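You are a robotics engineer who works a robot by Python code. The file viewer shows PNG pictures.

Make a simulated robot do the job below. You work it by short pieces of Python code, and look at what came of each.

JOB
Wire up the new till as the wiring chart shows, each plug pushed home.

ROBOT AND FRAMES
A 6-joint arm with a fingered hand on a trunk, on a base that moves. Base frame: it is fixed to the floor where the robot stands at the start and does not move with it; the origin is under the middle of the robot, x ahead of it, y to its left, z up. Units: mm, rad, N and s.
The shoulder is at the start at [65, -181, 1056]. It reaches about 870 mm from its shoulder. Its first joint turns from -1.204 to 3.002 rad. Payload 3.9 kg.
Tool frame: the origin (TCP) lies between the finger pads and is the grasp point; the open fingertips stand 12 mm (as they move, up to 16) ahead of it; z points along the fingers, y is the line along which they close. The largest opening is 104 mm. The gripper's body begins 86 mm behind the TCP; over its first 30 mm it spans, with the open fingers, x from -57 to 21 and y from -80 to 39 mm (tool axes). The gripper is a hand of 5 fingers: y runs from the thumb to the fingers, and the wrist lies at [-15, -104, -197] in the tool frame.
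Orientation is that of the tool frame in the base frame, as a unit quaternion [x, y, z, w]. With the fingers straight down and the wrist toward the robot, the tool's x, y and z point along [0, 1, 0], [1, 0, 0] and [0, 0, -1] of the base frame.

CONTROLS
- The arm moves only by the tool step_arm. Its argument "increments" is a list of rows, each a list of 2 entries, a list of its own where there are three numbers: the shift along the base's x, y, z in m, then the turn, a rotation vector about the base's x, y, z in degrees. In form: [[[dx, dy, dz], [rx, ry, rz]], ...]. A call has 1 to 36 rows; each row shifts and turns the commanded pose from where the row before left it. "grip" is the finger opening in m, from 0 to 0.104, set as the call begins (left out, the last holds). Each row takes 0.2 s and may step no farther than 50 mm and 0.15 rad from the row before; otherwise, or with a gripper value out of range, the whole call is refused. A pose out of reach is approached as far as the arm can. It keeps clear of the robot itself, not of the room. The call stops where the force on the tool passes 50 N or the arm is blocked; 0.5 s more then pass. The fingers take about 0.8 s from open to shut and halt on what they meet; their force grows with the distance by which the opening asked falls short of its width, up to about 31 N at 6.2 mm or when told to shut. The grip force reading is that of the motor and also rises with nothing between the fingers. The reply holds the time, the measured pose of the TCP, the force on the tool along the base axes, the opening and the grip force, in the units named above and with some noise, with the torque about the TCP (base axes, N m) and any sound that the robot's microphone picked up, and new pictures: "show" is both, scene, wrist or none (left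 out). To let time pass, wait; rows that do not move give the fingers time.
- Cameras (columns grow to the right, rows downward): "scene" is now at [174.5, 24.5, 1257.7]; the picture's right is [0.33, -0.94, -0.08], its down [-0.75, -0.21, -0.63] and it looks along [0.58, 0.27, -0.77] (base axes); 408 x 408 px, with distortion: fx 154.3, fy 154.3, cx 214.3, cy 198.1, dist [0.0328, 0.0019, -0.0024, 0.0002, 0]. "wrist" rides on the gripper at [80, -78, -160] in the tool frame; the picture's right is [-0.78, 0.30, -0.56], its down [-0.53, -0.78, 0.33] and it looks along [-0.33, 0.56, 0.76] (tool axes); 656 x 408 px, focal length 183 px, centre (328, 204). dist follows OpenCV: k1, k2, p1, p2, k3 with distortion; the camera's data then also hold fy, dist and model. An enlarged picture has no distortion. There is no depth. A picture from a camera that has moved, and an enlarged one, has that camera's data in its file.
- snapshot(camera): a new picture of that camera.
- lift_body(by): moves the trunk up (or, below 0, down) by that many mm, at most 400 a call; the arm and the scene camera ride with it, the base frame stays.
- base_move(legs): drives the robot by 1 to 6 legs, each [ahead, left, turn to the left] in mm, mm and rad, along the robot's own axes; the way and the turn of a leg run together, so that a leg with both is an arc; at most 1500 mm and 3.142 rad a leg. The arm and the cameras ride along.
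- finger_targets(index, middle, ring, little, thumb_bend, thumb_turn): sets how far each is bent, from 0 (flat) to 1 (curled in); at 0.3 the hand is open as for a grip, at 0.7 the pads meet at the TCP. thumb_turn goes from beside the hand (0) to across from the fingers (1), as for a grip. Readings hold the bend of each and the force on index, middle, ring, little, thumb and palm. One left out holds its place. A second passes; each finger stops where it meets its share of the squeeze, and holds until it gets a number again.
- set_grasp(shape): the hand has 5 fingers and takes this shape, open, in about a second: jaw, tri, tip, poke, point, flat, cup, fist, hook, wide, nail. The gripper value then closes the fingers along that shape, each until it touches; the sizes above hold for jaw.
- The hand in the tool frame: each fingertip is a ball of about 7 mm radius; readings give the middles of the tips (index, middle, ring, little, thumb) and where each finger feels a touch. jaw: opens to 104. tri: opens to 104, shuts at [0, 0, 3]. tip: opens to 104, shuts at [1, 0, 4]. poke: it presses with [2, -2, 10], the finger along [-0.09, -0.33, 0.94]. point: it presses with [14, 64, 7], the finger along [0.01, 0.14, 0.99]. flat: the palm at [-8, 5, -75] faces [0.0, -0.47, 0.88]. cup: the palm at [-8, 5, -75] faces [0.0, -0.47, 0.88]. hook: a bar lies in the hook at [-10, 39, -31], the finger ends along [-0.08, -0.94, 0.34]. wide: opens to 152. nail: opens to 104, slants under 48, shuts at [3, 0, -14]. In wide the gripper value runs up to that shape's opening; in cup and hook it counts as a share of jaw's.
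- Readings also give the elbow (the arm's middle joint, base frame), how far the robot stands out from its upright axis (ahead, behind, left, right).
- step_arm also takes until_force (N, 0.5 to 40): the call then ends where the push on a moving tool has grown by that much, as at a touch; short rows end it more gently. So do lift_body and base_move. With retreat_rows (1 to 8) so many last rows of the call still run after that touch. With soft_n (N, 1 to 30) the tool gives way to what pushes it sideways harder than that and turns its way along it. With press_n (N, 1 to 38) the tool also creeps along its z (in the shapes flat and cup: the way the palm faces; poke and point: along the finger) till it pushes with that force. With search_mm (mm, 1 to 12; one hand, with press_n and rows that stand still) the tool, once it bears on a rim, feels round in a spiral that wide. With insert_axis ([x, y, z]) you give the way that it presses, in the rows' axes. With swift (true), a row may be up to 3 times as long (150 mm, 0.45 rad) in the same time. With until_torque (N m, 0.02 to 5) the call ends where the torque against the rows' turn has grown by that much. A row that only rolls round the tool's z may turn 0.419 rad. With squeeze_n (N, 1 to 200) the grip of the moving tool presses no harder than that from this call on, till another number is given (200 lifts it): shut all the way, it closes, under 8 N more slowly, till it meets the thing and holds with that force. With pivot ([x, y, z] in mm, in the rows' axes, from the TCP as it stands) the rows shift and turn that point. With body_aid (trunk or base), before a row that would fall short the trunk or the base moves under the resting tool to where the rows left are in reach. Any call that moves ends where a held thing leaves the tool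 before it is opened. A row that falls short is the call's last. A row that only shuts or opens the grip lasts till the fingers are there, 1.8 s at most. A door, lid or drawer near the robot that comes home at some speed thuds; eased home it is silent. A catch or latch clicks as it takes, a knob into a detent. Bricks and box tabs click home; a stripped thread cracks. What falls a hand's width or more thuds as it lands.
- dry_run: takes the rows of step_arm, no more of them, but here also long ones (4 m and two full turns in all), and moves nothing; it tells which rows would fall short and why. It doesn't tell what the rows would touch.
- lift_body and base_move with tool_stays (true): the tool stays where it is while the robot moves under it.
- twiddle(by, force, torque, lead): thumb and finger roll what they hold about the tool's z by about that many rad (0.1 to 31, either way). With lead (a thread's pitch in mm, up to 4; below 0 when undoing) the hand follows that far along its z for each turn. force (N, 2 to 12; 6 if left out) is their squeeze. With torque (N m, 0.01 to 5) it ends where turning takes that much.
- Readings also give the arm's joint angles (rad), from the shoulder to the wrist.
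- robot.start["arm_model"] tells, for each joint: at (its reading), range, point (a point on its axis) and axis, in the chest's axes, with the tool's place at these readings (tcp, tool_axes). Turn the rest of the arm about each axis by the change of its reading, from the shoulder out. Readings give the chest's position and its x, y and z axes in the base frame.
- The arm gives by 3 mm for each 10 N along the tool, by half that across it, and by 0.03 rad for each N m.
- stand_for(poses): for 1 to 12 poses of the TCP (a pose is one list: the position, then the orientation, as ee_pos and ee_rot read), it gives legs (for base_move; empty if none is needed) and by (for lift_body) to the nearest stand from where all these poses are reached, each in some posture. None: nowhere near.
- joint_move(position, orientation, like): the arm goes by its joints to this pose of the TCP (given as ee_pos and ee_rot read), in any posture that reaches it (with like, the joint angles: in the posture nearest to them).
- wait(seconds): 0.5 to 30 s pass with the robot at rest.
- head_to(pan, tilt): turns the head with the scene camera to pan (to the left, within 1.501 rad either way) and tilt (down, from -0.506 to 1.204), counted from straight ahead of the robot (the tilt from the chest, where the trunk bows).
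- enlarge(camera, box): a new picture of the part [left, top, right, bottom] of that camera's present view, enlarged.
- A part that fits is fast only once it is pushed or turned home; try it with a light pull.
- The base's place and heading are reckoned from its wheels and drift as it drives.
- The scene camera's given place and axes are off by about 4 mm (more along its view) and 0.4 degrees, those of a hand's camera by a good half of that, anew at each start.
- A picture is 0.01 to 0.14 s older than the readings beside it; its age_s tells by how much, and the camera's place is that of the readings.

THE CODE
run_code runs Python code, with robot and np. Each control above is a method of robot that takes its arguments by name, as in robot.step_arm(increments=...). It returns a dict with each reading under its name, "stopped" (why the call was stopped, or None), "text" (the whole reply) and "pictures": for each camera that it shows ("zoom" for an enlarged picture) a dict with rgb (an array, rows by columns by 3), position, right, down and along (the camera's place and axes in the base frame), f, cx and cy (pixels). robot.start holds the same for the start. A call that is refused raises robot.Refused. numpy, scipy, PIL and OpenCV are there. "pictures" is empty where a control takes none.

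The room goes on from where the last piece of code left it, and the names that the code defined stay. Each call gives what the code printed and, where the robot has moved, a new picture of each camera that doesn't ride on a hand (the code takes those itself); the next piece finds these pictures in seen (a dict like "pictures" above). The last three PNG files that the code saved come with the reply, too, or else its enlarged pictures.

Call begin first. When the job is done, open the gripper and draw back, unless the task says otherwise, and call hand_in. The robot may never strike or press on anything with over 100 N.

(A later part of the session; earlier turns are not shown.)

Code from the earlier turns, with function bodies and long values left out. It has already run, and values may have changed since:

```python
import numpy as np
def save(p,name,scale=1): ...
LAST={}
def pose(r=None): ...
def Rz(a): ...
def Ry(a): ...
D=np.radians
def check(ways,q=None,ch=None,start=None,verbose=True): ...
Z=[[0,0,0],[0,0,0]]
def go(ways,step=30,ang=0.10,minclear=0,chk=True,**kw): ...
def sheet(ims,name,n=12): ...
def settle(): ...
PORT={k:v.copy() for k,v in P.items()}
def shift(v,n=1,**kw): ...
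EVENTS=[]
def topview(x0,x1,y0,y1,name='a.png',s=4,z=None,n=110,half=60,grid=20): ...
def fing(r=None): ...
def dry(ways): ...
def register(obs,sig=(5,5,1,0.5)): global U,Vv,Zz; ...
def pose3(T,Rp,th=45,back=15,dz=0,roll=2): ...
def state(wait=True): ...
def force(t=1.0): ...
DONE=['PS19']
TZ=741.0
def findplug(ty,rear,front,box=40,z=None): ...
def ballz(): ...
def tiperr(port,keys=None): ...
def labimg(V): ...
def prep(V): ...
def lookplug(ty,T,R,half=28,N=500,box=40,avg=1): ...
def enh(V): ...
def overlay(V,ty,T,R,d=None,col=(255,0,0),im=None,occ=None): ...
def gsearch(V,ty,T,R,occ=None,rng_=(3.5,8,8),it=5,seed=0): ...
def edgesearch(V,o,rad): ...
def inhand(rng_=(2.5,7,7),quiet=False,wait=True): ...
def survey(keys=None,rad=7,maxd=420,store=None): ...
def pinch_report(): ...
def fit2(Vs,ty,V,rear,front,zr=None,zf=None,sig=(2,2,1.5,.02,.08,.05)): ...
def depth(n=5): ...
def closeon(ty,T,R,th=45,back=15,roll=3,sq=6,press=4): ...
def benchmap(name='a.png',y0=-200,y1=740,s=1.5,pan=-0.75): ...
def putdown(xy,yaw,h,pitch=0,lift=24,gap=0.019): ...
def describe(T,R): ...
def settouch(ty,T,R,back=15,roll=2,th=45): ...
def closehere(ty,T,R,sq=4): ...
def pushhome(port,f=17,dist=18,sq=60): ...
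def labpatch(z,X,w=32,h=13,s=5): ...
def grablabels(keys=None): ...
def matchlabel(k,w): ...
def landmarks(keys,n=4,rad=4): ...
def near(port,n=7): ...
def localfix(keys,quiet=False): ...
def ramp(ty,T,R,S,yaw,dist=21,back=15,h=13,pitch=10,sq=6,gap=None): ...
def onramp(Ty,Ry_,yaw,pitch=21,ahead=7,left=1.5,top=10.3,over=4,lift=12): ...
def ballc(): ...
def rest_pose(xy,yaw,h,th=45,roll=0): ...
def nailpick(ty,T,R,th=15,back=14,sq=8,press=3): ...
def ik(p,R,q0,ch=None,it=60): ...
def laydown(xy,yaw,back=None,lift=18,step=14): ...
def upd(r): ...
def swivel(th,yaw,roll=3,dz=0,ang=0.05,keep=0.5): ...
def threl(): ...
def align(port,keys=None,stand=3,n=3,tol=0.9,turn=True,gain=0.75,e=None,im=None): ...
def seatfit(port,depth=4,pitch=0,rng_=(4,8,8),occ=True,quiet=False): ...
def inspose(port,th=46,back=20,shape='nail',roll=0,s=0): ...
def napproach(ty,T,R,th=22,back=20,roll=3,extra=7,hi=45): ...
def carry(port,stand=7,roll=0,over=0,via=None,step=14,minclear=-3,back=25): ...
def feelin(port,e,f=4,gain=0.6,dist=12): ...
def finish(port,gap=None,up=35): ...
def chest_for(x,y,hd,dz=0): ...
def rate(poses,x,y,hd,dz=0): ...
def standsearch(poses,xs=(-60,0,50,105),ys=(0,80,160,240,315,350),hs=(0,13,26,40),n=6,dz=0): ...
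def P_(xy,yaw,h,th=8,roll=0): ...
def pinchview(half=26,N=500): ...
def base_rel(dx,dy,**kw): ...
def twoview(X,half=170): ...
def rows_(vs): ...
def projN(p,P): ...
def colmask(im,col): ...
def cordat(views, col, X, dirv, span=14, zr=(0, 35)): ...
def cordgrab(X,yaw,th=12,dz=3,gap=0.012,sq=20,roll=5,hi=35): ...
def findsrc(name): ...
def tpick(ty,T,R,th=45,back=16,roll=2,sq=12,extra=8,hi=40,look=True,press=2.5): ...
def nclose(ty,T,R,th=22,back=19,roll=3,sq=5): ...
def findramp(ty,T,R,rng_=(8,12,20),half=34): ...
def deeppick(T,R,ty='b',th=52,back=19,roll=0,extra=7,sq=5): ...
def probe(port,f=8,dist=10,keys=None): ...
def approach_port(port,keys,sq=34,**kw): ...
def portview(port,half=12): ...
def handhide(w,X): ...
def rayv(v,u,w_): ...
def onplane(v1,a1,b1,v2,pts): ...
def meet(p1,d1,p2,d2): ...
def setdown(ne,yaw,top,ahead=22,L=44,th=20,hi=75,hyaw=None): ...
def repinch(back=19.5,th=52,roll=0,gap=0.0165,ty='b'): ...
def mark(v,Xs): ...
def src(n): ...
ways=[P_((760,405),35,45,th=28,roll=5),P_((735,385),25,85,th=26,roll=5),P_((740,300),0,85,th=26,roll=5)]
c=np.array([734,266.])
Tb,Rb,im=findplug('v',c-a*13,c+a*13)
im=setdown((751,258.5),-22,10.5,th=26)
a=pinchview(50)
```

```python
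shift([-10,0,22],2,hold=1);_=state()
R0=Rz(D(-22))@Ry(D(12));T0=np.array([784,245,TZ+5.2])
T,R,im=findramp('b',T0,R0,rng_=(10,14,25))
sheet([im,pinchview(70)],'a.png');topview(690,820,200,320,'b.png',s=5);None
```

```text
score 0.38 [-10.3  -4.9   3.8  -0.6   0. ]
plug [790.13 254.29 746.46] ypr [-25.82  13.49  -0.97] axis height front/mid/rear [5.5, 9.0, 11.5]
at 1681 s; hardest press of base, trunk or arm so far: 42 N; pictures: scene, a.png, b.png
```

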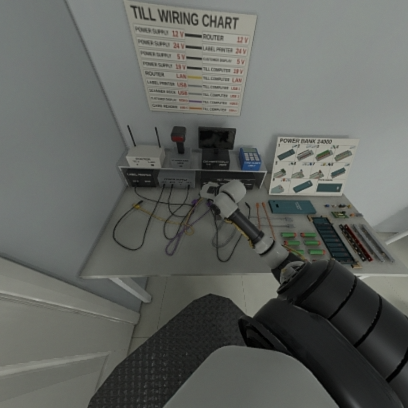

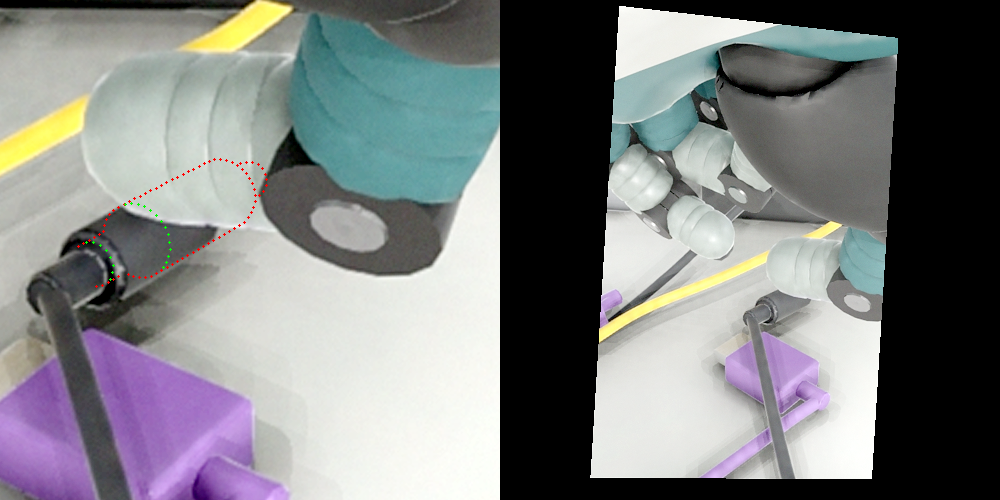

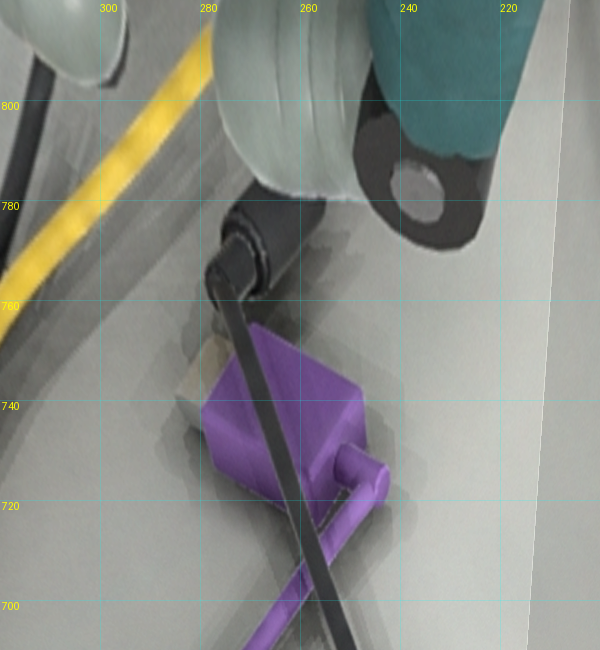

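```python
upd(robot.set_grasp(shape='tip'));upd(robot.step_arm(increments=[Z],grip=0.0173))
Tg=np.array([783,255,TZ+5.3]);Rg_=Rz(D(-27))@Ry(D(12))
pg,Rg=pose3(Tg,Rg_,th=52,back=19,roll=0)
print(check([(pg+[-8,0,50],Rg)]))
go((pg+[-8,0,50],Rg),minclear=3,step=15);settle();_=state()
T,R,im=findramp('b',Tg,Rg_,rng_=(10,14,25))
sheet([im,pinchview(70)],'a.png')
```

```text
check: clear (51.6, 'elbow', 'table') margin 0.56 q6 1.13 q [ 0.22  0.36  0.    1.89  0.06 -1.13 -0.55]
((51.6, 'elbow', 'table'), np.float64(0.5555559095971281), array([ 0.22,  0.36,  0.  ,  1.89,  0.06, -1.13, -0.55]))
score 0.80 [-4.6 -0.7 -0.5  0.3  0. ]
plug [785.07 259.87 746.17] ypr [-26.25  11.61   0.18] axis height front/mid/rear [5.2, 8.2, 10.4]
at 1686 s; hardest press of base, trunk or arm so far: 42 N; pictures: scene, a.png
```

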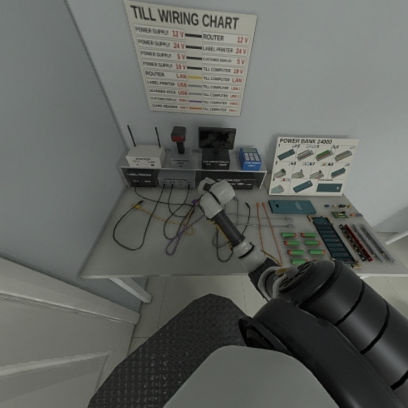

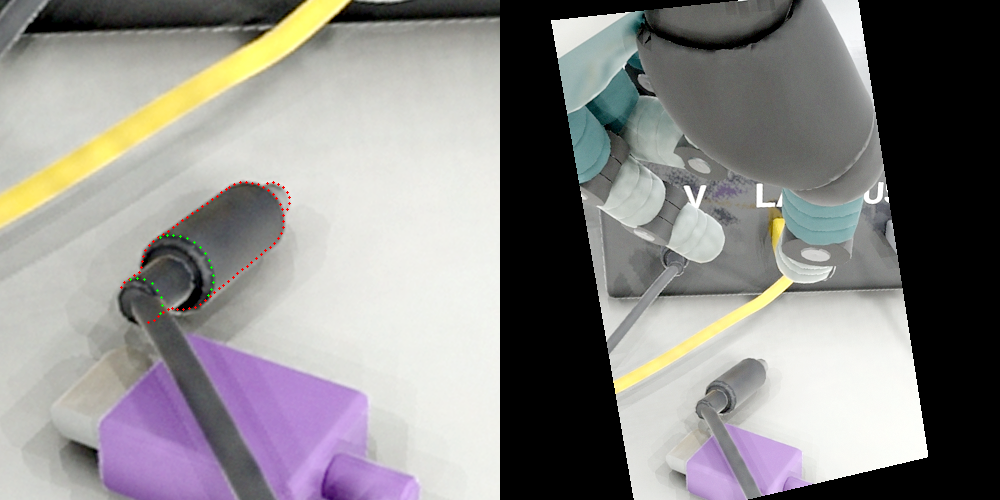

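```python
ims,d=deeppick(T,R,'b',th=52,back=19,roll=1)
shift([0,0,4],1,hold=1);d=depth(3);im1,V=inhand(rng_=(3,6,8));print(threl())
sheet(ims+[im1],'a.png')
```

```text
score 0.75 plug [787.37 258.92 747.38] ypr [-26.63  10.91   0.13] axis height front/mid/rear [6.4, 9.2, 11.3]
before descent [-22.13   0.73   2.68]
  >> 1690.9 stopped in row 8: the force on the tool changed by as much as was asked; the commanded pos {}
balls [7.0, 7.5] axis h 10.0
t 1693.0 gap 5.9 gf 3.0 ff [4.5, 0.0, 0.1, 0.0, 3.9, 0.1] tips [[-0.3, 9.8, 4.2], [0.2, -12.2, 3.4]] touch [1.5, 5.9, 5.0] [1.0, -6.3, 4.5]
touch [[1.5, 6.2, 4.8], [1.0, -6.4, 4.0]] depth [0.88 1.76] mean 1.32 gf 2.5
in hand: score 0.63 pinch [-16.56  -0.71  -0.9 ] ypr [-26.19  10.21   0.29] moved [-2.1  2.4 -0.5  0.6  0. ]
threl 51.03450311996637
touch [[0.5, 4.8, 3.7], [1.1, -5.8, 4.1]] depth [-0.58  1.95] mean 0.69 gf 3.2
in hand: score 0.70 pinch [-15.56  -0.31  -1.01] ypr [-26.35  10.7    0.43] moved [-0.   0.1  0.8  0.2  0. ]
51.468295672672475
at 1697 s; hardest press of base, trunk or arm so far: 42 N; pictures: scene, a.png
```

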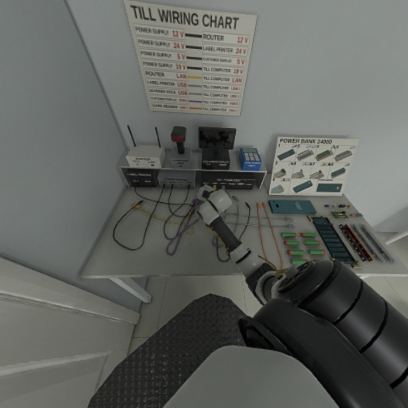

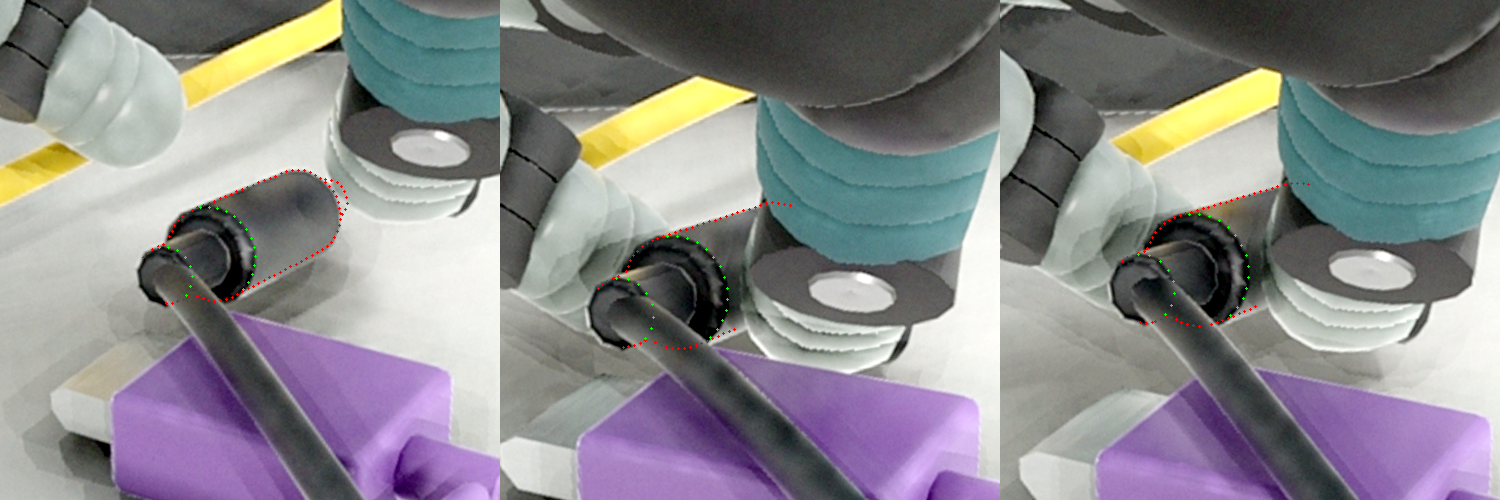

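```python
d=depth(4)
upd(robot.step_arm(increments=[Z]*2,grip=0.0,squeeze_n=20));fing();d=depth(4);im1,V=inhand(rng_=(3,6,8));print(threl())
d=depth(4);sheet([im1],'a.png')
```

```text
touch [[1.1, 4.8, 4.1], [0.9, -6.2, 4.5]] depth [0.14 2.02] mean 1.08 gf 2.7
t 1699.9 gap 4.6 gf 9.3 ff [9.2, 0.0, 0.0, 0.0, 9.2, 0.1] tips [[-0.3, 9.8, 4.2], [-1.4, -10.9, 3.3]] touch [0.3, 4.5, 3.8] [0.4, -6.3, 3.0]
touch [[-0.2, 4.8, 4.0], [0.0, -5.7, 2.8]] depth [-0.91  0.22] mean -0.34 gf 9.1
in hand: score 0.66 pinch [-15.36   0.13  -0.67] ypr [-26.62  10.1    0.41] moved [ 0.  -0.3 -0.5 -0.4  0. ]
50.85791302367084
touch [[0.1, 4.9, 4.1], [0.0, -6.0, 2.8]] depth [-0.62  0.27] mean -0.18 gf 8.8
at 1704 s; hardest press of base, trunk or arm so far: 42 N; pictures: scene, a.png
```

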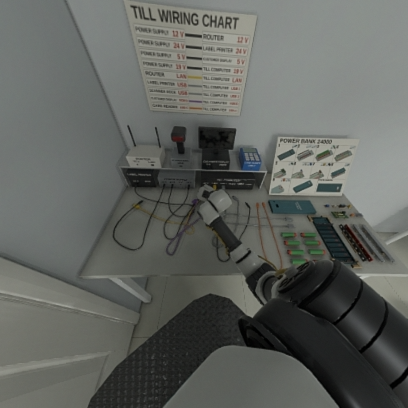

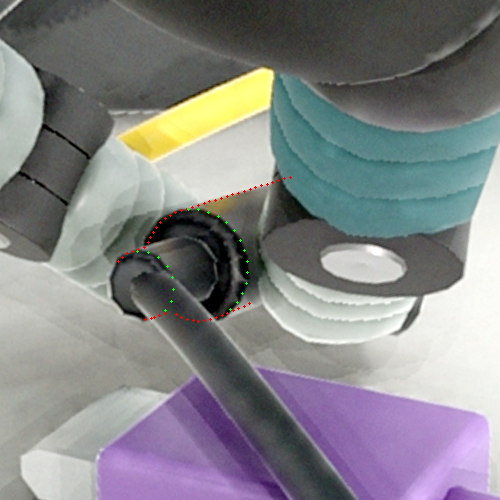

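```python
shift([-6,0,30],4);fing();d=depth(2)
carry('PS5',over=28,back=30,step=12)
d=depth(2)
im1,e=tiperr('PS5',['PS5','PS24','PS19','PS12']);print(threl())
sheet([im1,portview('PS5',30)],'a.png')
```

```text
t 1705.8 gap 4.7 gf 8.5 ff [9.2, 0.1, 0.1, 0.0, 9.2, 0.0] tips [[-0.3, 9.8, 4.2], [-1.4, -10.9, 3.3]] touch [0.2, 4.8, 4.0] [0.0, -6.4, 2.5]
touch [[-0.1, 5.2, 4.0], [0.0, -5.6, 2.8]] depth [-0.81  0.3 ] mean -0.26 gf 8.4
t 1712.0 gap 4.2 gf 9.2 ff [9.0, 0.0, 0.1, 0.1, 9.1, 0.0] tips [[-0.3, 9.8, 4.2], [-1.4, -10.9, 3.3]] touch [0.1, 5.1, 4.0] [0.2, -5.7, 2.7]
touch [[0.4, 5.0, 4.3], [-0.2, -5.7, 4.2]] depth [-0.28  0.93] mean 0.33 gf 8.9
in hand: score 0.64 pinch [-15.88   0.21  -0.86] ypr [ 2.72  0.12 -1.25] moved [0.2 0.4 0.6 1.  0. ]
in hand: score 0.64 pinch [-16.04   0.17  -0.85] ypr [ 2.48  0.18 -1.26] moved [-0.  -0.   0.1 -0.2  0. ]
  local ['PS19*'] [ 0.01 -1.34  0.61] rms 0.04
  tip error [-4.89  0.47 -1.77]
51.31180431229481
at 1714 s; hardest press of base, trunk or arm so far: 42 N; pictures: scene, a.png
```

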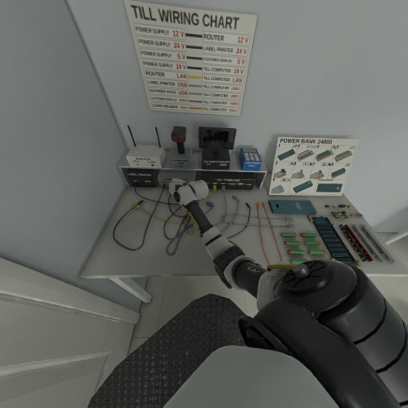

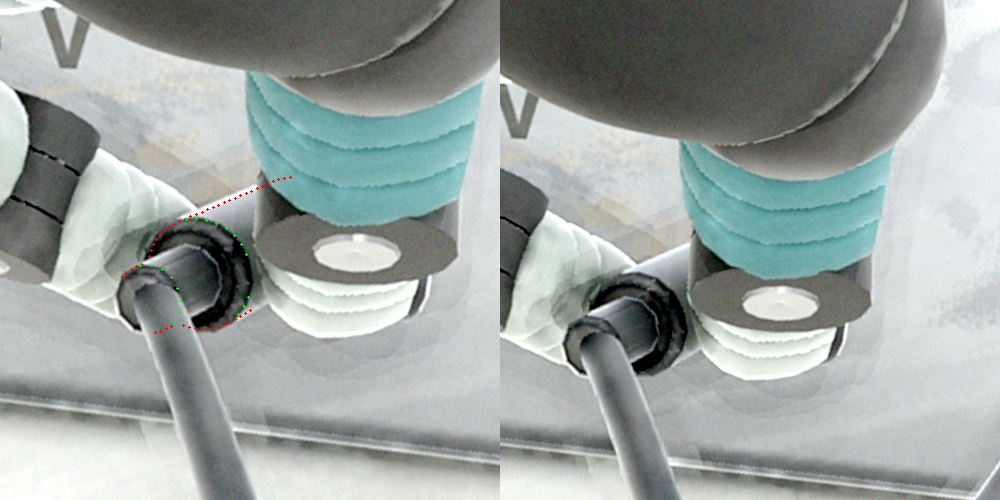

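```python
upd(robot.step_arm(increments=[Z]*2,grip=0.0,squeeze_n=34));fing()
K=['PS5','PS24','PS19','PS12']
im2,e=align('PS5',keys=K);fing()
im3,e=feelin('PS5',e,f=3.5);fing()
sheet([im2,im3],'a.png')
```

```text
t 1714.0 gap 4.1 gf 13.3 ff [14.2, 0.1, 0.0, 0.1, 14.2, 0.0] tips [[0.9, 8.3, 3.1], [0.2, -11.2, 3.4]] touch [0.4, 4.5, 4.2] [-0.8, -5.8, 3.6]
in hand: score 0.64 pinch [-16.13  -0.24  -1.12] ypr [ 2.91  0.39 -1.23] moved [ 0.1 -0.   0.   0.7  0. ]
in hand: score 0.63 pinch [-15.74  -0.09  -1.2 ] ypr [ 2.93  0.48 -1.28] moved [-0.  -0.   0.1  0.1  0. ]
  local ['PS19*'] [ 0.01 -1.36  0.6 ] rms 0.04
  tip error [-5.99  0.21 -1.66]
in hand: score 0.68 pinch [-15.05   0.03  -1.19] ypr [ 3.91  0.83 -1.17] moved [-0.1  0.1  0.6  1.7  0. ]
in hand: score 0.67 pinch [-14.9    0.15  -1.26] ypr [ 3.58  0.75 -1.16] moved [-0.  -0.   0.1  0.3  0. ]
  local ['PS19*'] [ 0.01 -1.16  0.22] rms 0.03
  tip error [-5.04  0.87  0.37]
in hand: score 0.64 pinch [-14.93   0.17  -1.25] ypr [ 3.47  0.73 -1.  ] moved [0.  0.  0.  0.5 0. ]
in hand: score 0.64 pinch [-14.84   0.18  -1.23] ypr [ 3.42  0.92 -0.89] moved [-0.1  0.   0.5  0.3  0. ]
  local ['PS19*'] [-0.02 -2.22  0.05] rms 0.04
  tip error [-2.26  0.63  0.2 ]
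t 1717.1 gap 4.3 gf 13.7 ff [13.9, 0.0, 0.1, 0.0, 14.0, 0.0] tips [[0.9, 8.3, 3.1], [0.2, -11.2, 3.4]] touch [0.7, 4.4, 3.6] [-0.4, -5.7, 3.5]
  >> 1720.3 stopped in row 8: the force on the tool changed by as much as was asked; the commanded pos {}
  moved [ 4.49 -2.6   0.37] -> depth by hand 2.2 force [-0.64 -1.58  0.88] base [-0.03 -0.29 -0.21]
in hand: score 0.62 pinch [-14.78   0.34  -2.93] ypr [-1.05  2.53 -0.62] moved [-1.6 -2.8  1.  -5.5  0. ]
in hand: score 0.65 pinch [-14.78   0.26  -2.92] ypr [-0.71  2.58 -0.96] moved [-0.1  0.   0.2  1.   0. ]
  local ['PS19*', 'PUSB'] [-1.08 -0.5   0.68] rms 0.83
  tip error [ 0.5  -0.94  0.22]
t 1721.4 gap 3.7 gf 31.2 ff [27.8, 0.0, 0.0, 0.0, 28.3, 0.0] tips [[1.0, 9.1, 4.0], [-1.2, -9.5, 2.0]] touch [1.0, 5.2, 3.1] [-1.2, -3.7, 3.7]
at 1721 s; hardest press of base, trunk or arm so far: 42 N; pictures: scene, a.png
```

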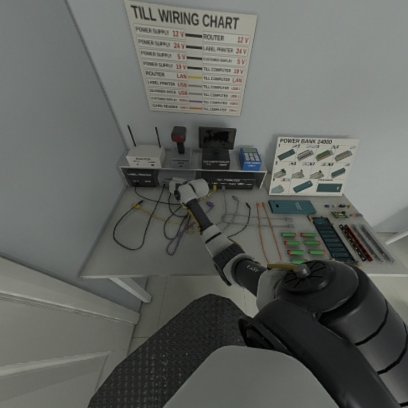

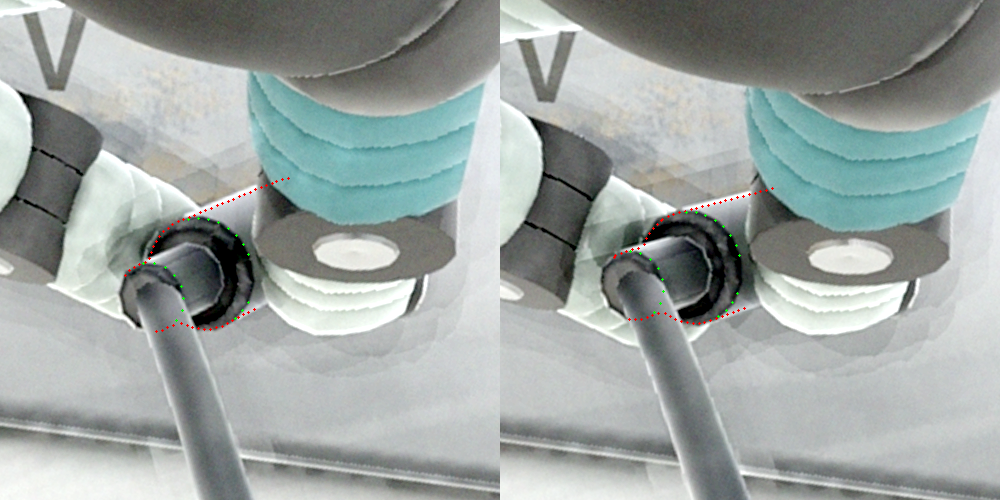

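```python
im,e=probe('PS5',f=6,dist=8,keys=K);d=depth(2)
sheet([im,portview('PS5',30)],'a.png')
```

```text
>> 1723.3 stopped in row 7: the force on the tool changed by as much as was asked; the commanded pos {}
moved [ 2.94 -0.71  0.99] [-1.81  1.45 -1.09]
in hand: score 0.65 pinch [-15.65   0.32  -2.01] ypr [-1.12  1.56 -0.75] moved [-0.3  2.2 -0.6 -0.2  0. ]
in hand: score 0.63 pinch [-15.82   0.3   -2.03] ypr [-1.28  1.42 -0.72] moved [-0.  -0.  -0.2  0.5  0. ]
  local ['PS19*'] [ 0.01 -1.32  0.36] rms 0.03
  tip error [ 2.51 -0.81  0.23]
t 1724.5 gap 3.0 gf 31.1 ff [29.7, 0.0, 0.0, 0.1, 27.1, 0.0] tips [[1.0, 9.1, 4.0], [1.6, -8.9, 2.1]] touch [0.5, 5.5, 4.1] [1.2, -5.1, 3.2]
touch [[1.1, 6.6, 4.0], [1.0, -5.2, 2.7]] depth [0.05 1.01] mean 0.53 gf 30.9
at 1725 s; hardest press of base, trunk or arm so far: 42 N; pictures: scene, a.png
```

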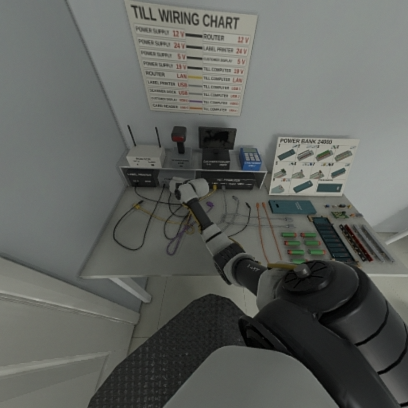

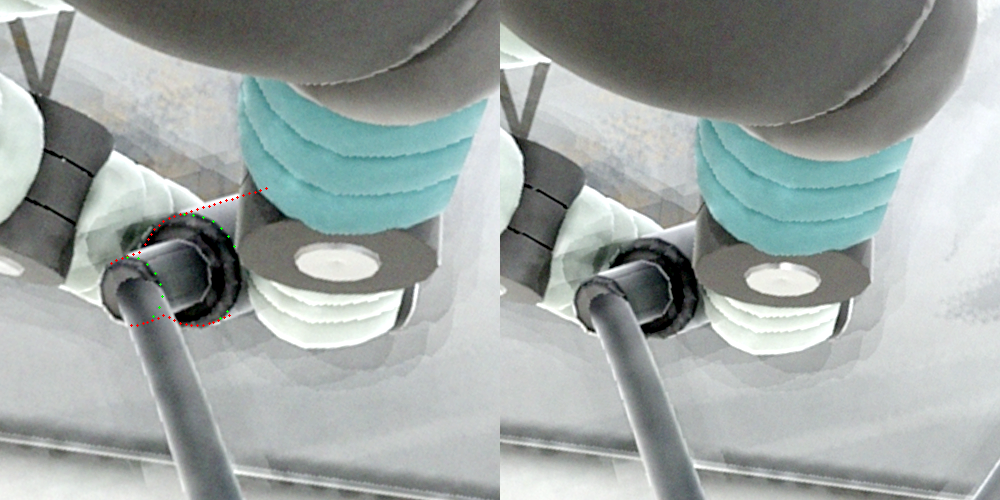

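```python
ok,im,e=pushhome('PS5',f=17,dist=16,sq=60);print(ok,EVENTS[-2:])
ims=[im]
if ok: ims+=finish('PS5')
sheet(ims,'a.png');print(DONE)
```

```text
t 1725.9 gap 3.0 gf 30.5 ff [30.0, 0.1, 0.1, 0.0, 27.3, 0.0] tips [[1.0, 9.1, 4.0], [1.6, -8.9, 2.1]] touch [1.1, 6.1, 4.4] [1.1, -4.6, 2.8]
  >> 1729.7 stopped in row 16: the force on the tool changed by as much as was asked; the commanded po {'heard': 'snap'}
F [-7.6, -1.3, 0.2]
t 1729.7 gap 2.8 gf 31.0 ff [29.6, 0.1, 0.1, 0.0, 31.5, 0.0] tips [[1.0, 9.1, 4.0], [1.6, -8.9, 2.1]] touch [0.4, 5.8, 3.9] [0.7, -5.0, 3.3]
in hand: score 0.57 pinch [-15.59   0.09  -1.66] ypr [-1.28 -1.77 -0.6 ] moved [-0.2  0.9 -4.  -0.4  0. ]
in hand: score 0.60 pinch [-15.65   0.16  -1.7 ] ypr [-2.02 -1.8  -0.39] moved [-0.  -0.1  0.1 -0.9  0. ]
  local ['PS19*', 'PUSB'] [-0.35 -1.12 -0.73] rms 0.78
  tip error [ 8.97 -1.16 -0.01]
  force [-6.93 -0.34  0.69]
True [(1723.3, 'stopped in row 7: the force on the tool changed by as much as was asked; the commanded pos', {}), (1729.7, 'stopped in row 16: the force on the tool changed by as much as was asked; the commanded po', {'heard': 'snap'})]
unloaded [-0.23 -0.23 -0.23]
['PS19', 'PS24', 'P24', 'PS12', 'T19', 'TLAN', 'TU1', 'PS5']
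at 1736 s; hardest press of base, trunk or arm so far: 42 N; pictures: scene, a.png
```

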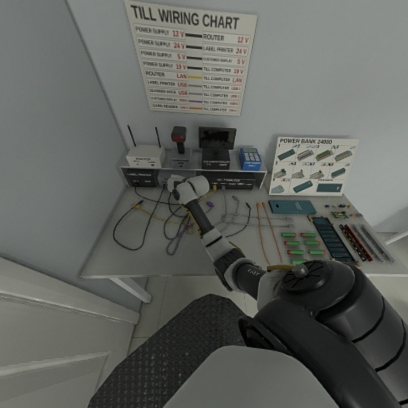

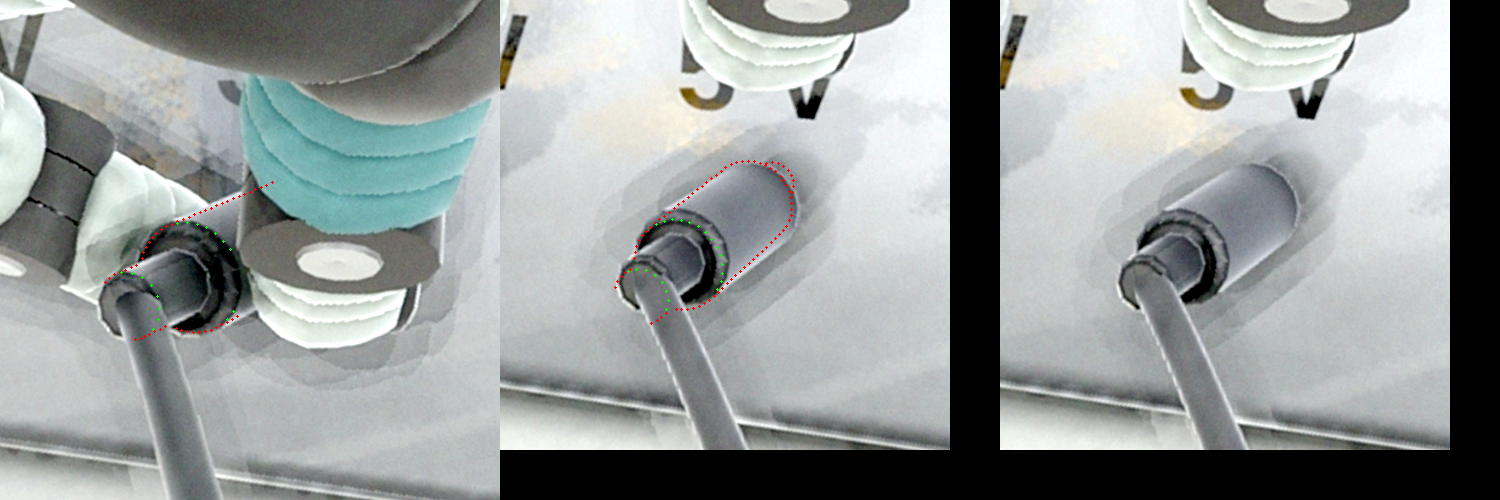

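```python
p,Rm=pose()
w=[(p+[-60,-10,90],Rm),P_((640,330),20,190,th=35,roll=3)]
print(dry(w).split('\n')[0]);go(w,minclear=5,step=30);_=state()
topview(380,880,-160,720,'b.png',s=1.6,n=150,half=70,grid=50)
benchmap('a.png',pan=-0.6)
```

```text
every row is in reach
at 1740 s; hardest press of base, trunk or arm so far: 42 N; pictures: scene, b.png, a.png
```

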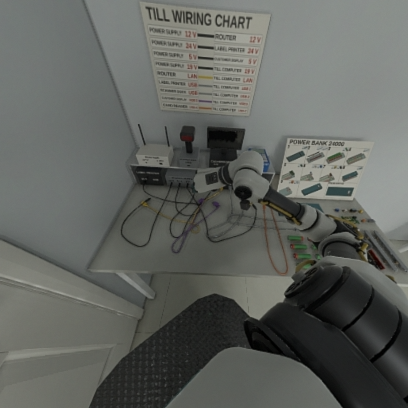

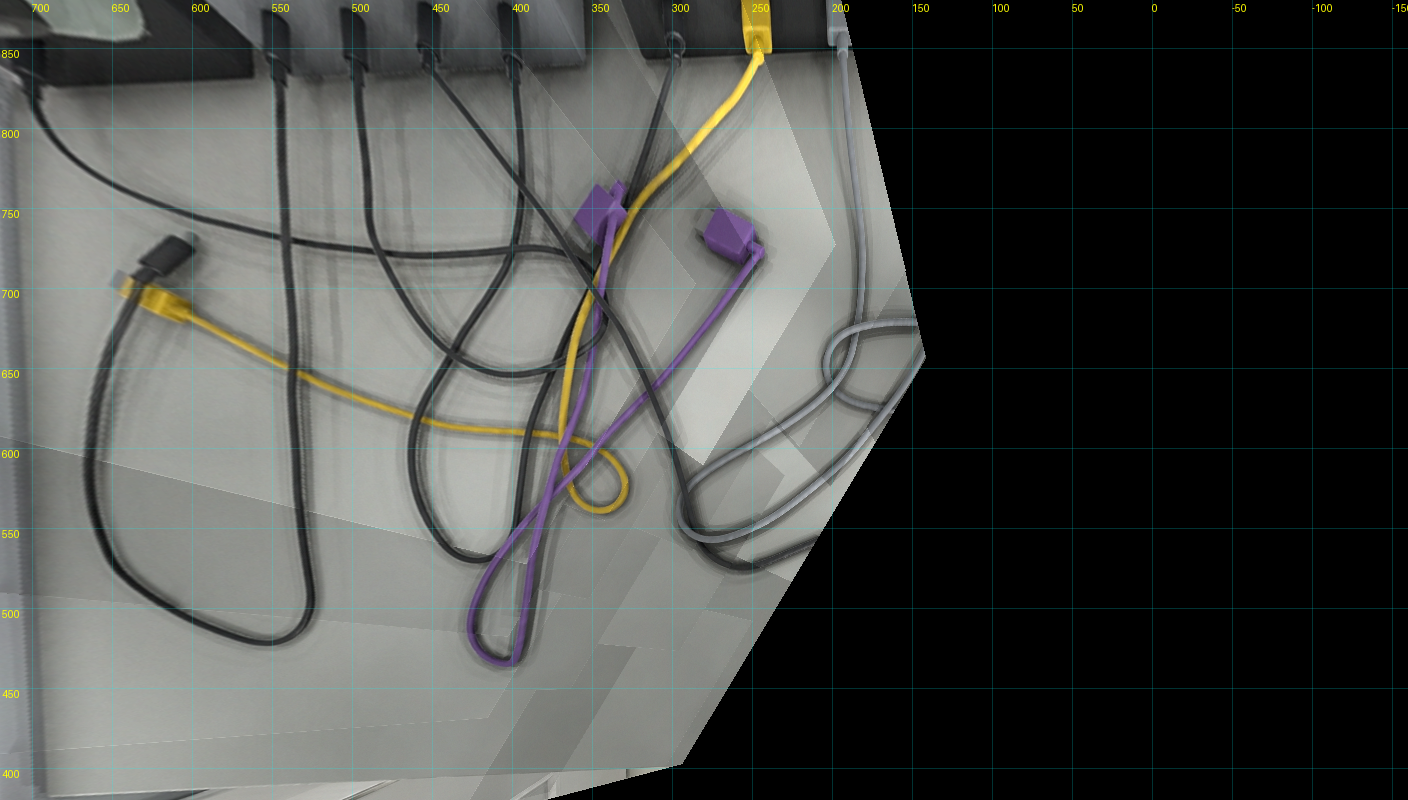

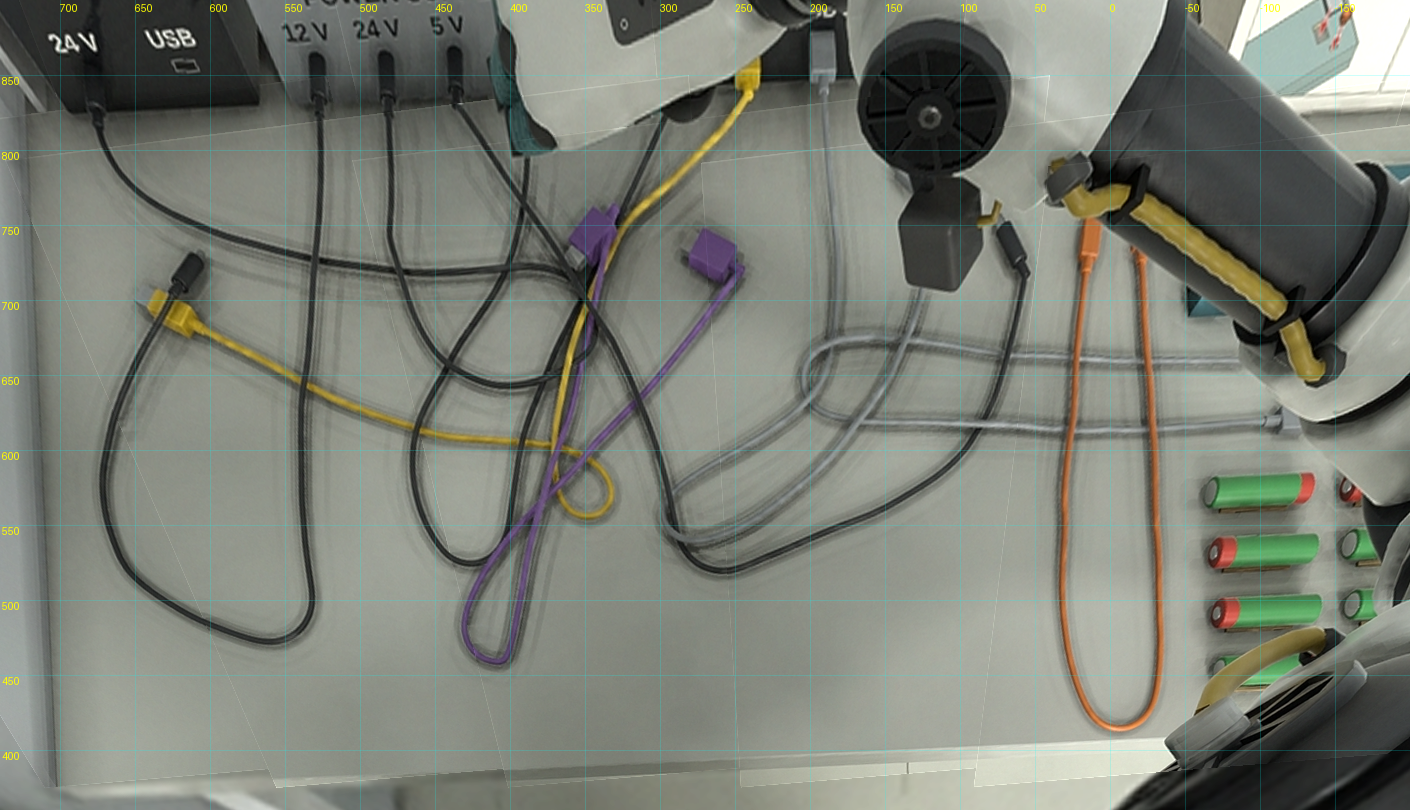

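```python
import time;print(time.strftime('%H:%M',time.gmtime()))
upd(robot.step_arm(increments=[Z],grip=0.024))
T0=np.array([790,140,TZ+4.]);R0=Rz(D(20))
pg,Rg=pose3(T0,R0,th=47,back=16,roll=2)
w=[(pg+[-25,0,70],Rg)]
print(dry(w+[(pg,Rg)]).split('\n')[0]);print(check(w+[(pg,Rg)]))
go(w,minclear=5,step=30);settle();_=state()
topview(640,860,20,240,'a.png',s=4);None
```

```text
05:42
would fall short: row 1, 2, 3 (row 1: the arm can't take that pose from this posture; short by 99.0 mm and 0.087 rad; another posture of the arm reaches the last pose; with body_aid the robot looks for a place from which the rows are in reach)
IK fail at [650.57 304.19 923.43] [ 0.16  1.02  0.    2.37  1.11 -1.1  -0.72] None
None
IK fail at [650.57 304.19 923.43] [ 0.16  1.02  0.    2.37  1.11 -1.1  -0.72] None
Traceback (most recent call last):
  File "code271", line 7, in <module>
    go(w,minclear=5,step=30);settle();_=state()
    ~~^^^^^^^^^^^^^^^^^^^^^^
  File "code14", line 55, in go
    check(ways);raise RuntimeError('check failed')
                ^^^^^^^^^^^^^^^^^^^^^^^^^^^^^^^^^^
RuntimeError: check failed
at 1741 s; hardest press of base, trunk or arm so far: 42 N; pictures: scene
```

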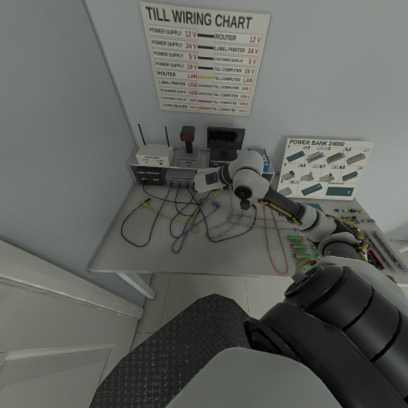

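```python
poses=[(pg+[-25,0,70],Rg),(pg,Rg)]
_=standsearch(poses,xs=(0,30,60,95),ys=(0,50,100,150,200),hs=(38,),n=10)
print(LAST['joint angles'])
```

```text
[(np.float64(0.67), 0, 150, 38), (np.float64(0.66), 30, 100, 38), (np.float64(0.63), 0, 100, 38), (np.float64(0.62), 0, 200, 38), (np.float64(0.6), 60, 100, 38), (np.float64(0.56), 30, 150, 38), (np.float64(0.55), 95, 50, 38), (np.float64(0.54), 60, 50, 38), (np.float64(0.53), 30, 50, 38), (np.float64(0.52), 0, 50, 38)]
[0.157, 1.023, 0.0, 2.368, 1.11, -1.096, -0.719]
at 1741 s; hardest press of base, trunk or arm so far: 42 N; pictures: none, as the robot has not moved
```

```python
bx,by,h=LAST['robot x, y, heading'];base_rel(25-bx,135-by);_=state()
w=[(pg+[-25,0,70],Rg)]
print(dry(w+[(pg,Rg)]).split('\n')[0]);print(check(w+[(pg,Rg)]))
go(w,minclear=5,step=30);settle();_=state()
ob=[];ims,o=survey(keys=[k for k in PORT if k not in DONE],store=ob,maxd=480,rad=9);print(o)
if len(ob)>=2: register(ob)
topview(640,860,20,240,'a.png',s=4);sheet(ims,'b.png')
```

```text
[24.6, 136.8, 0.668] [566.6, 217.9, 936.4] [-0.4, 0.0, -0.3]
every row is in reach
check: clear (9.5, 'hand8', 'table') margin 0.23 q6 0.85 q [ 0.42  0.73  0.    1.28  1.45 -0.92 -1.96]
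((9.5, 'hand8', 'table'), np.float64(0.2346090872823945), array([ 0.42,  0.73,  0.  ,  1.28,  1.45, -0.92, -1.96]))
{'TU2': array([ 0.  , -2.45,  0.15]), 'TV': array([-0.  , -2.52,  0.07]), 'TC': array([-0.  , -2.69, -0.03]), 'CR': array([-0.  , -2.67,  0.43])}
register [-0.37 -2.85  0.35 -0.08] rms 0.1717743175345096 4
at 1746 s; hardest press of base, trunk or arm so far: 42 N; pictures: scene, a.png, b.png
```

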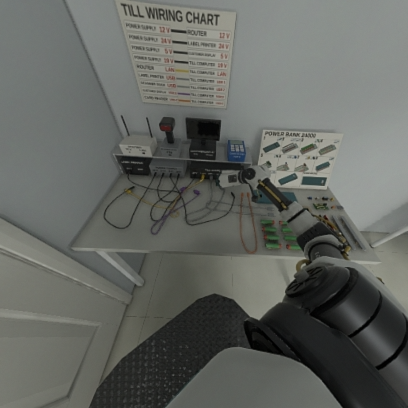

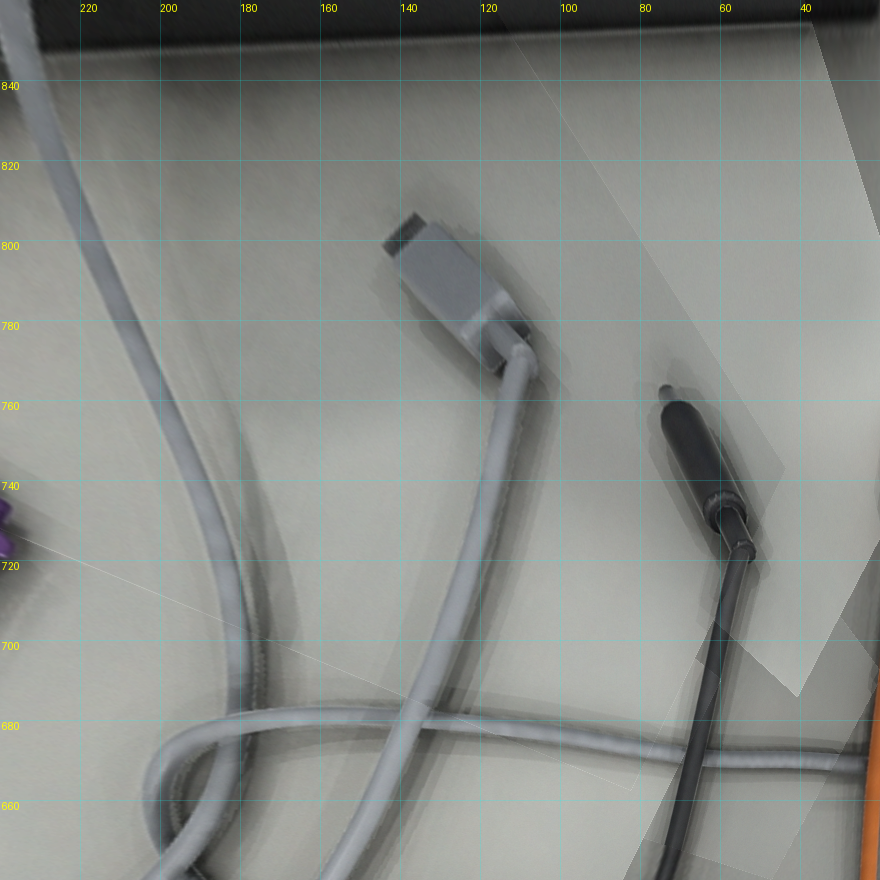

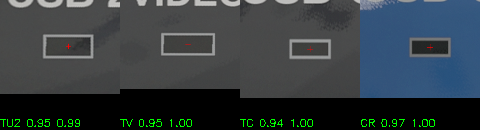

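```python
grablabels()
T,R,im=findplug('u',(776,116),(796,133));describe(T,R)
pg,Rg=pose3(T,R,th=47,back=16,roll=2)
w=[(pg+[0,0,40],Rg),(pg,Rg)]
print(dry(w).split('\n')[0]);print(check(w))
sheet([im],'a.png')
```

```text
['TV', 'TC'] [-0.05  0.01  0.35] 0.20201672302033558
plug [797.04 134.72 744.71] yaw 44.5 [ 2.29 -0.79  0.05 -0.    0.02  0.07]
plug [797.04 134.72 744.71] ypr [44.47  0.96 -0.14] axis height front/mid/rear [3.7, 4.0, 4.1]
would fall short: row 3 (row 3: the arm is stretched; short by 24.0 mm and 0.0 rad; the last pose is in reach with the trunk moved by -100.0 mm; with body_aid the robot looks for a place from which the rows are in reach)
IK fail at [784.15 121.91 768.05] [ 0.94  0.72  0.    0.6   1.46 -1.52 -2.55] None
None
at 1746 s; hardest press of base, trunk or arm so far: 42 N; pictures: scene, a.png
```

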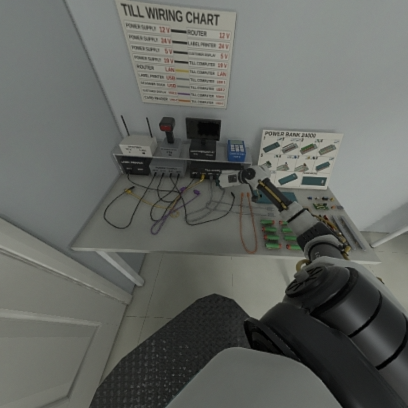

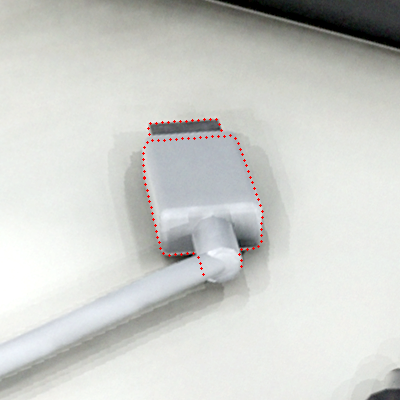

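```python
im=cordgrab(np.array([747,114.5,TZ+2.5]),-8,th=24,dz=3,gap=0.015)
shift([0,0,14],2,hold=1);_=state();fing()
sheet([im,pinchview(45)],'a.png')
```

```text
>> 1754.5 stopped in row 5: the force on the tool changed by as much as was asked; the commanded pos {}
t 1759.8 gap 0.0 gf 9.0 ff [0.1, 0.0, 0.1, 0.0, 0.0, 0.0] tips [[4.4, 2.0, -12.9], [1.9, -12.0, -15.4]] touch None None
t 1761.0 gap 0.0 gf 9.1 ff [0.0, 0.0, 0.0, 0.1, 0.0, 0.1] tips [[4.4, 2.0, -12.9], [1.9, -12.0, -15.4]] touch None None
at 1761 s; hardest press of base, trunk or arm so far: 42 N; pictures: scene, a.png
```

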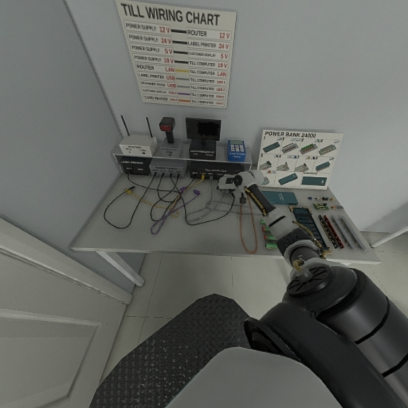

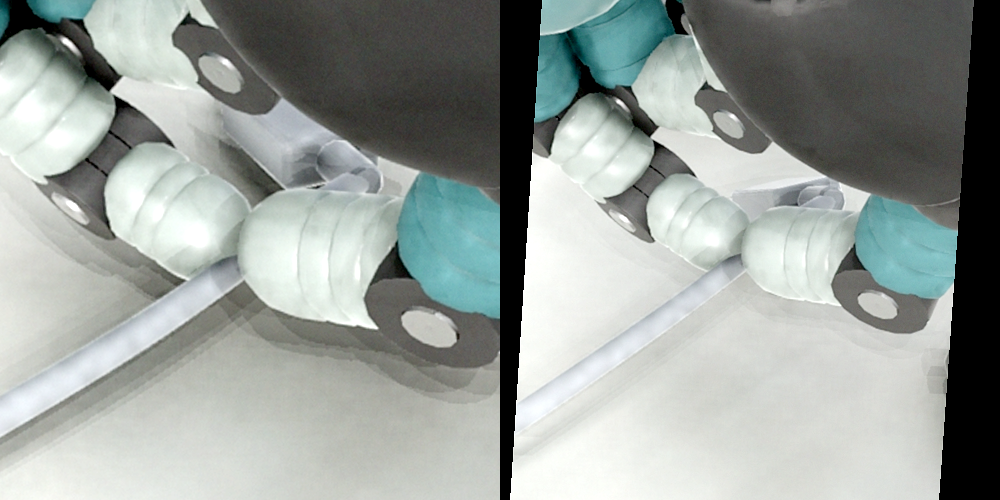

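```python
ways=[P_((735,120),-8,60,th=24,roll=5),P_((700,170),0,100,th=24,roll=5),P_((670,280),8,100,th=24,roll=5),P_((670,370),12,100,th=24,roll=5)]
print(dry(ways).split('\n')[0]);print(check(ways))
go(ways,step=16,minclear=3,until_force=3);_=state();fing()
sheet([pinchview(60)],'a.png');save(LAST['w'],'b.png',1.5)
```

```text
every row is in reach
check: clear (37.0, 'hand8', 'table') margin 0.55 q6 1.00 q [ 0.75  0.15  0.    1.43  0.63 -1.4  -1.18]
((37.0, 'hand8', 'table'), np.float64(0.5490076368253217), array([ 0.75,  0.15,  0.  ,  1.43,  0.63, -1.4 , -1.18]))
t 1774.7 gap 0.0 gf 9.1 ff [0.0, 0.1, 0.1, 0.1, 0.0, 0.0] tips [[4.4, 2.0, -12.9], [1.9, -12.0, -15.4]] touch None None
at 1775 s; hardest press of base, trunk or arm so far: 42 N; pictures: scene, a.png, b.png
```

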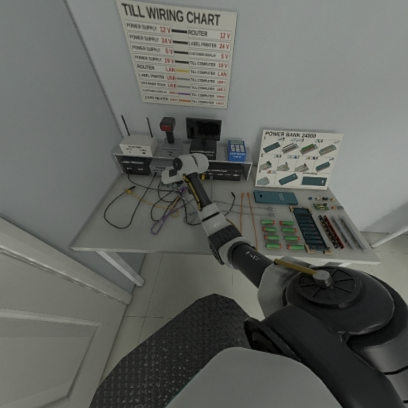

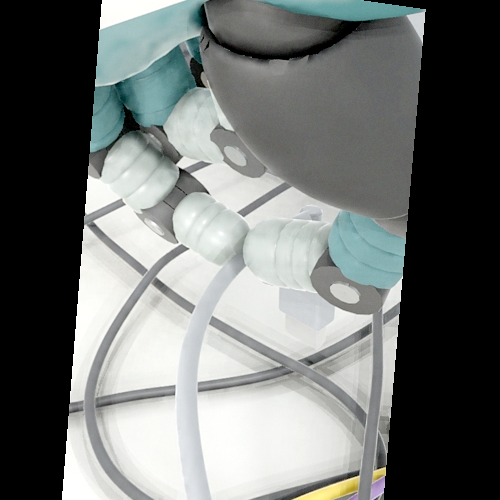

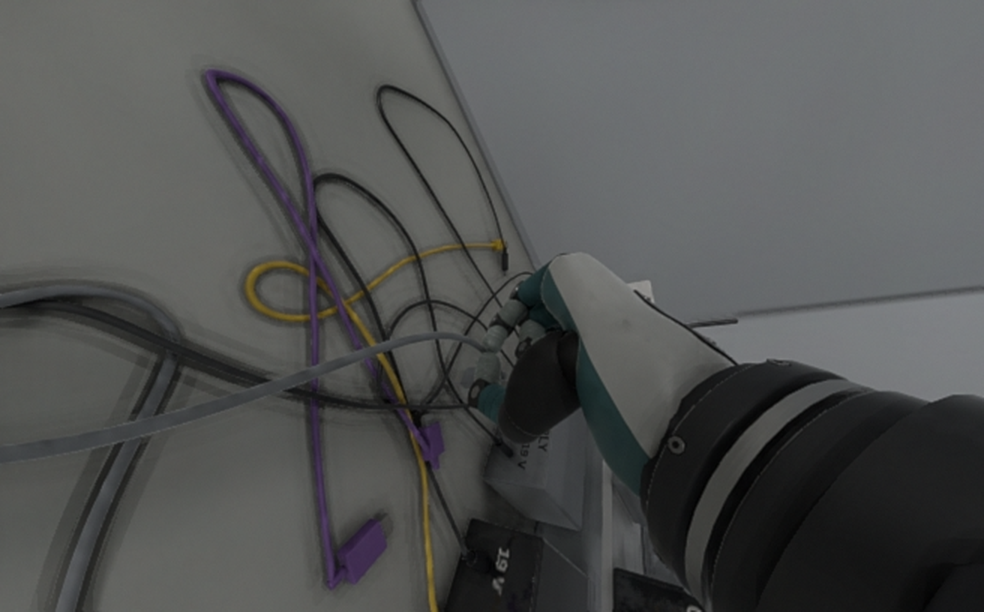

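```python
poses=[inspose('PUSB',th=47,back=16,shape='tip'),pose3(np.array([800,590,TZ+4.]),Rz(D(15)),th=47,back=16),P_((760,580),15,25,th=26,roll=5)]
_=standsearch(poses,xs=(45,80,110),ys=(300,325,352),hs=(38,43),n=8)
base_rel(25,110,tool_stays=True);_=state();fing()
ways=[P_((690,470),20,100,th=26,roll=5)]
print(dry(ways).split('\n')[0]);print(check(ways))
go(ways,step=14,minclear=3,until_force=2.5);_=state();fing();print(force(0.6))
save(LAST['w'],'b.png',1.5);benchmap('a.png',pan=-0.45)
```

```text
[(np.float64(0.19), 45, 352, 43), (np.float64(0.16), 80, 352, 43), (np.float64(0.14), 45, 325, 43), (np.float64(0.12), 110, 352, 43), (np.float64(0.11), 80, 325, 43), (np.float64(0.1), 45, 300, 43), (np.float64(0.09), 45, 352, 38), (np.float64(0.07), 110, 325, 43)]
[49.6, 241.4, 0.668] [677.3, 372.9, 826.5] [0.0, 0.1, 0.4]
t 1778.1 gap 0.0 gf 8.8 ff [0.0, 0.0, 0.0, 0.0, 0.0, 0.0] tips [[4.4, 2.0, -12.9], [1.9, -12.0, -15.4]] touch None None
every row is in reach
check: clear (82.2, 'elbow', 'table') margin 0.57 q6 1.42 q [ 0.75  0.2   0.    1.43  0.75 -1.43 -1.31]
((82.2, 'elbow', 'table'), np.float64(0.5663775271616645), array([ 0.75,  0.2 ,  0.  ,  1.43,  0.75, -1.43, -1.31]))
t 1783.3 gap 0.0 gf 8.7 ff [0.0, 0.1, 0.0, 0.0, 0.0, 0.0] tips [[4.4, 2.0, -12.9], [1.9, -12.0, -15.4]] touch None None
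[ 0.1   0.1  -0.49]
Traceback (most recent call last):
  File "code277", line 7, in <module>
    save(LAST['w'],'b.png',1.5);benchmap('a.png',pan=-0.45)
         ~~~~^^^^^
KeyError: 'w'
at 1784 s; hardest press of base, trunk or arm so far: 42 N; pictures: scene
```

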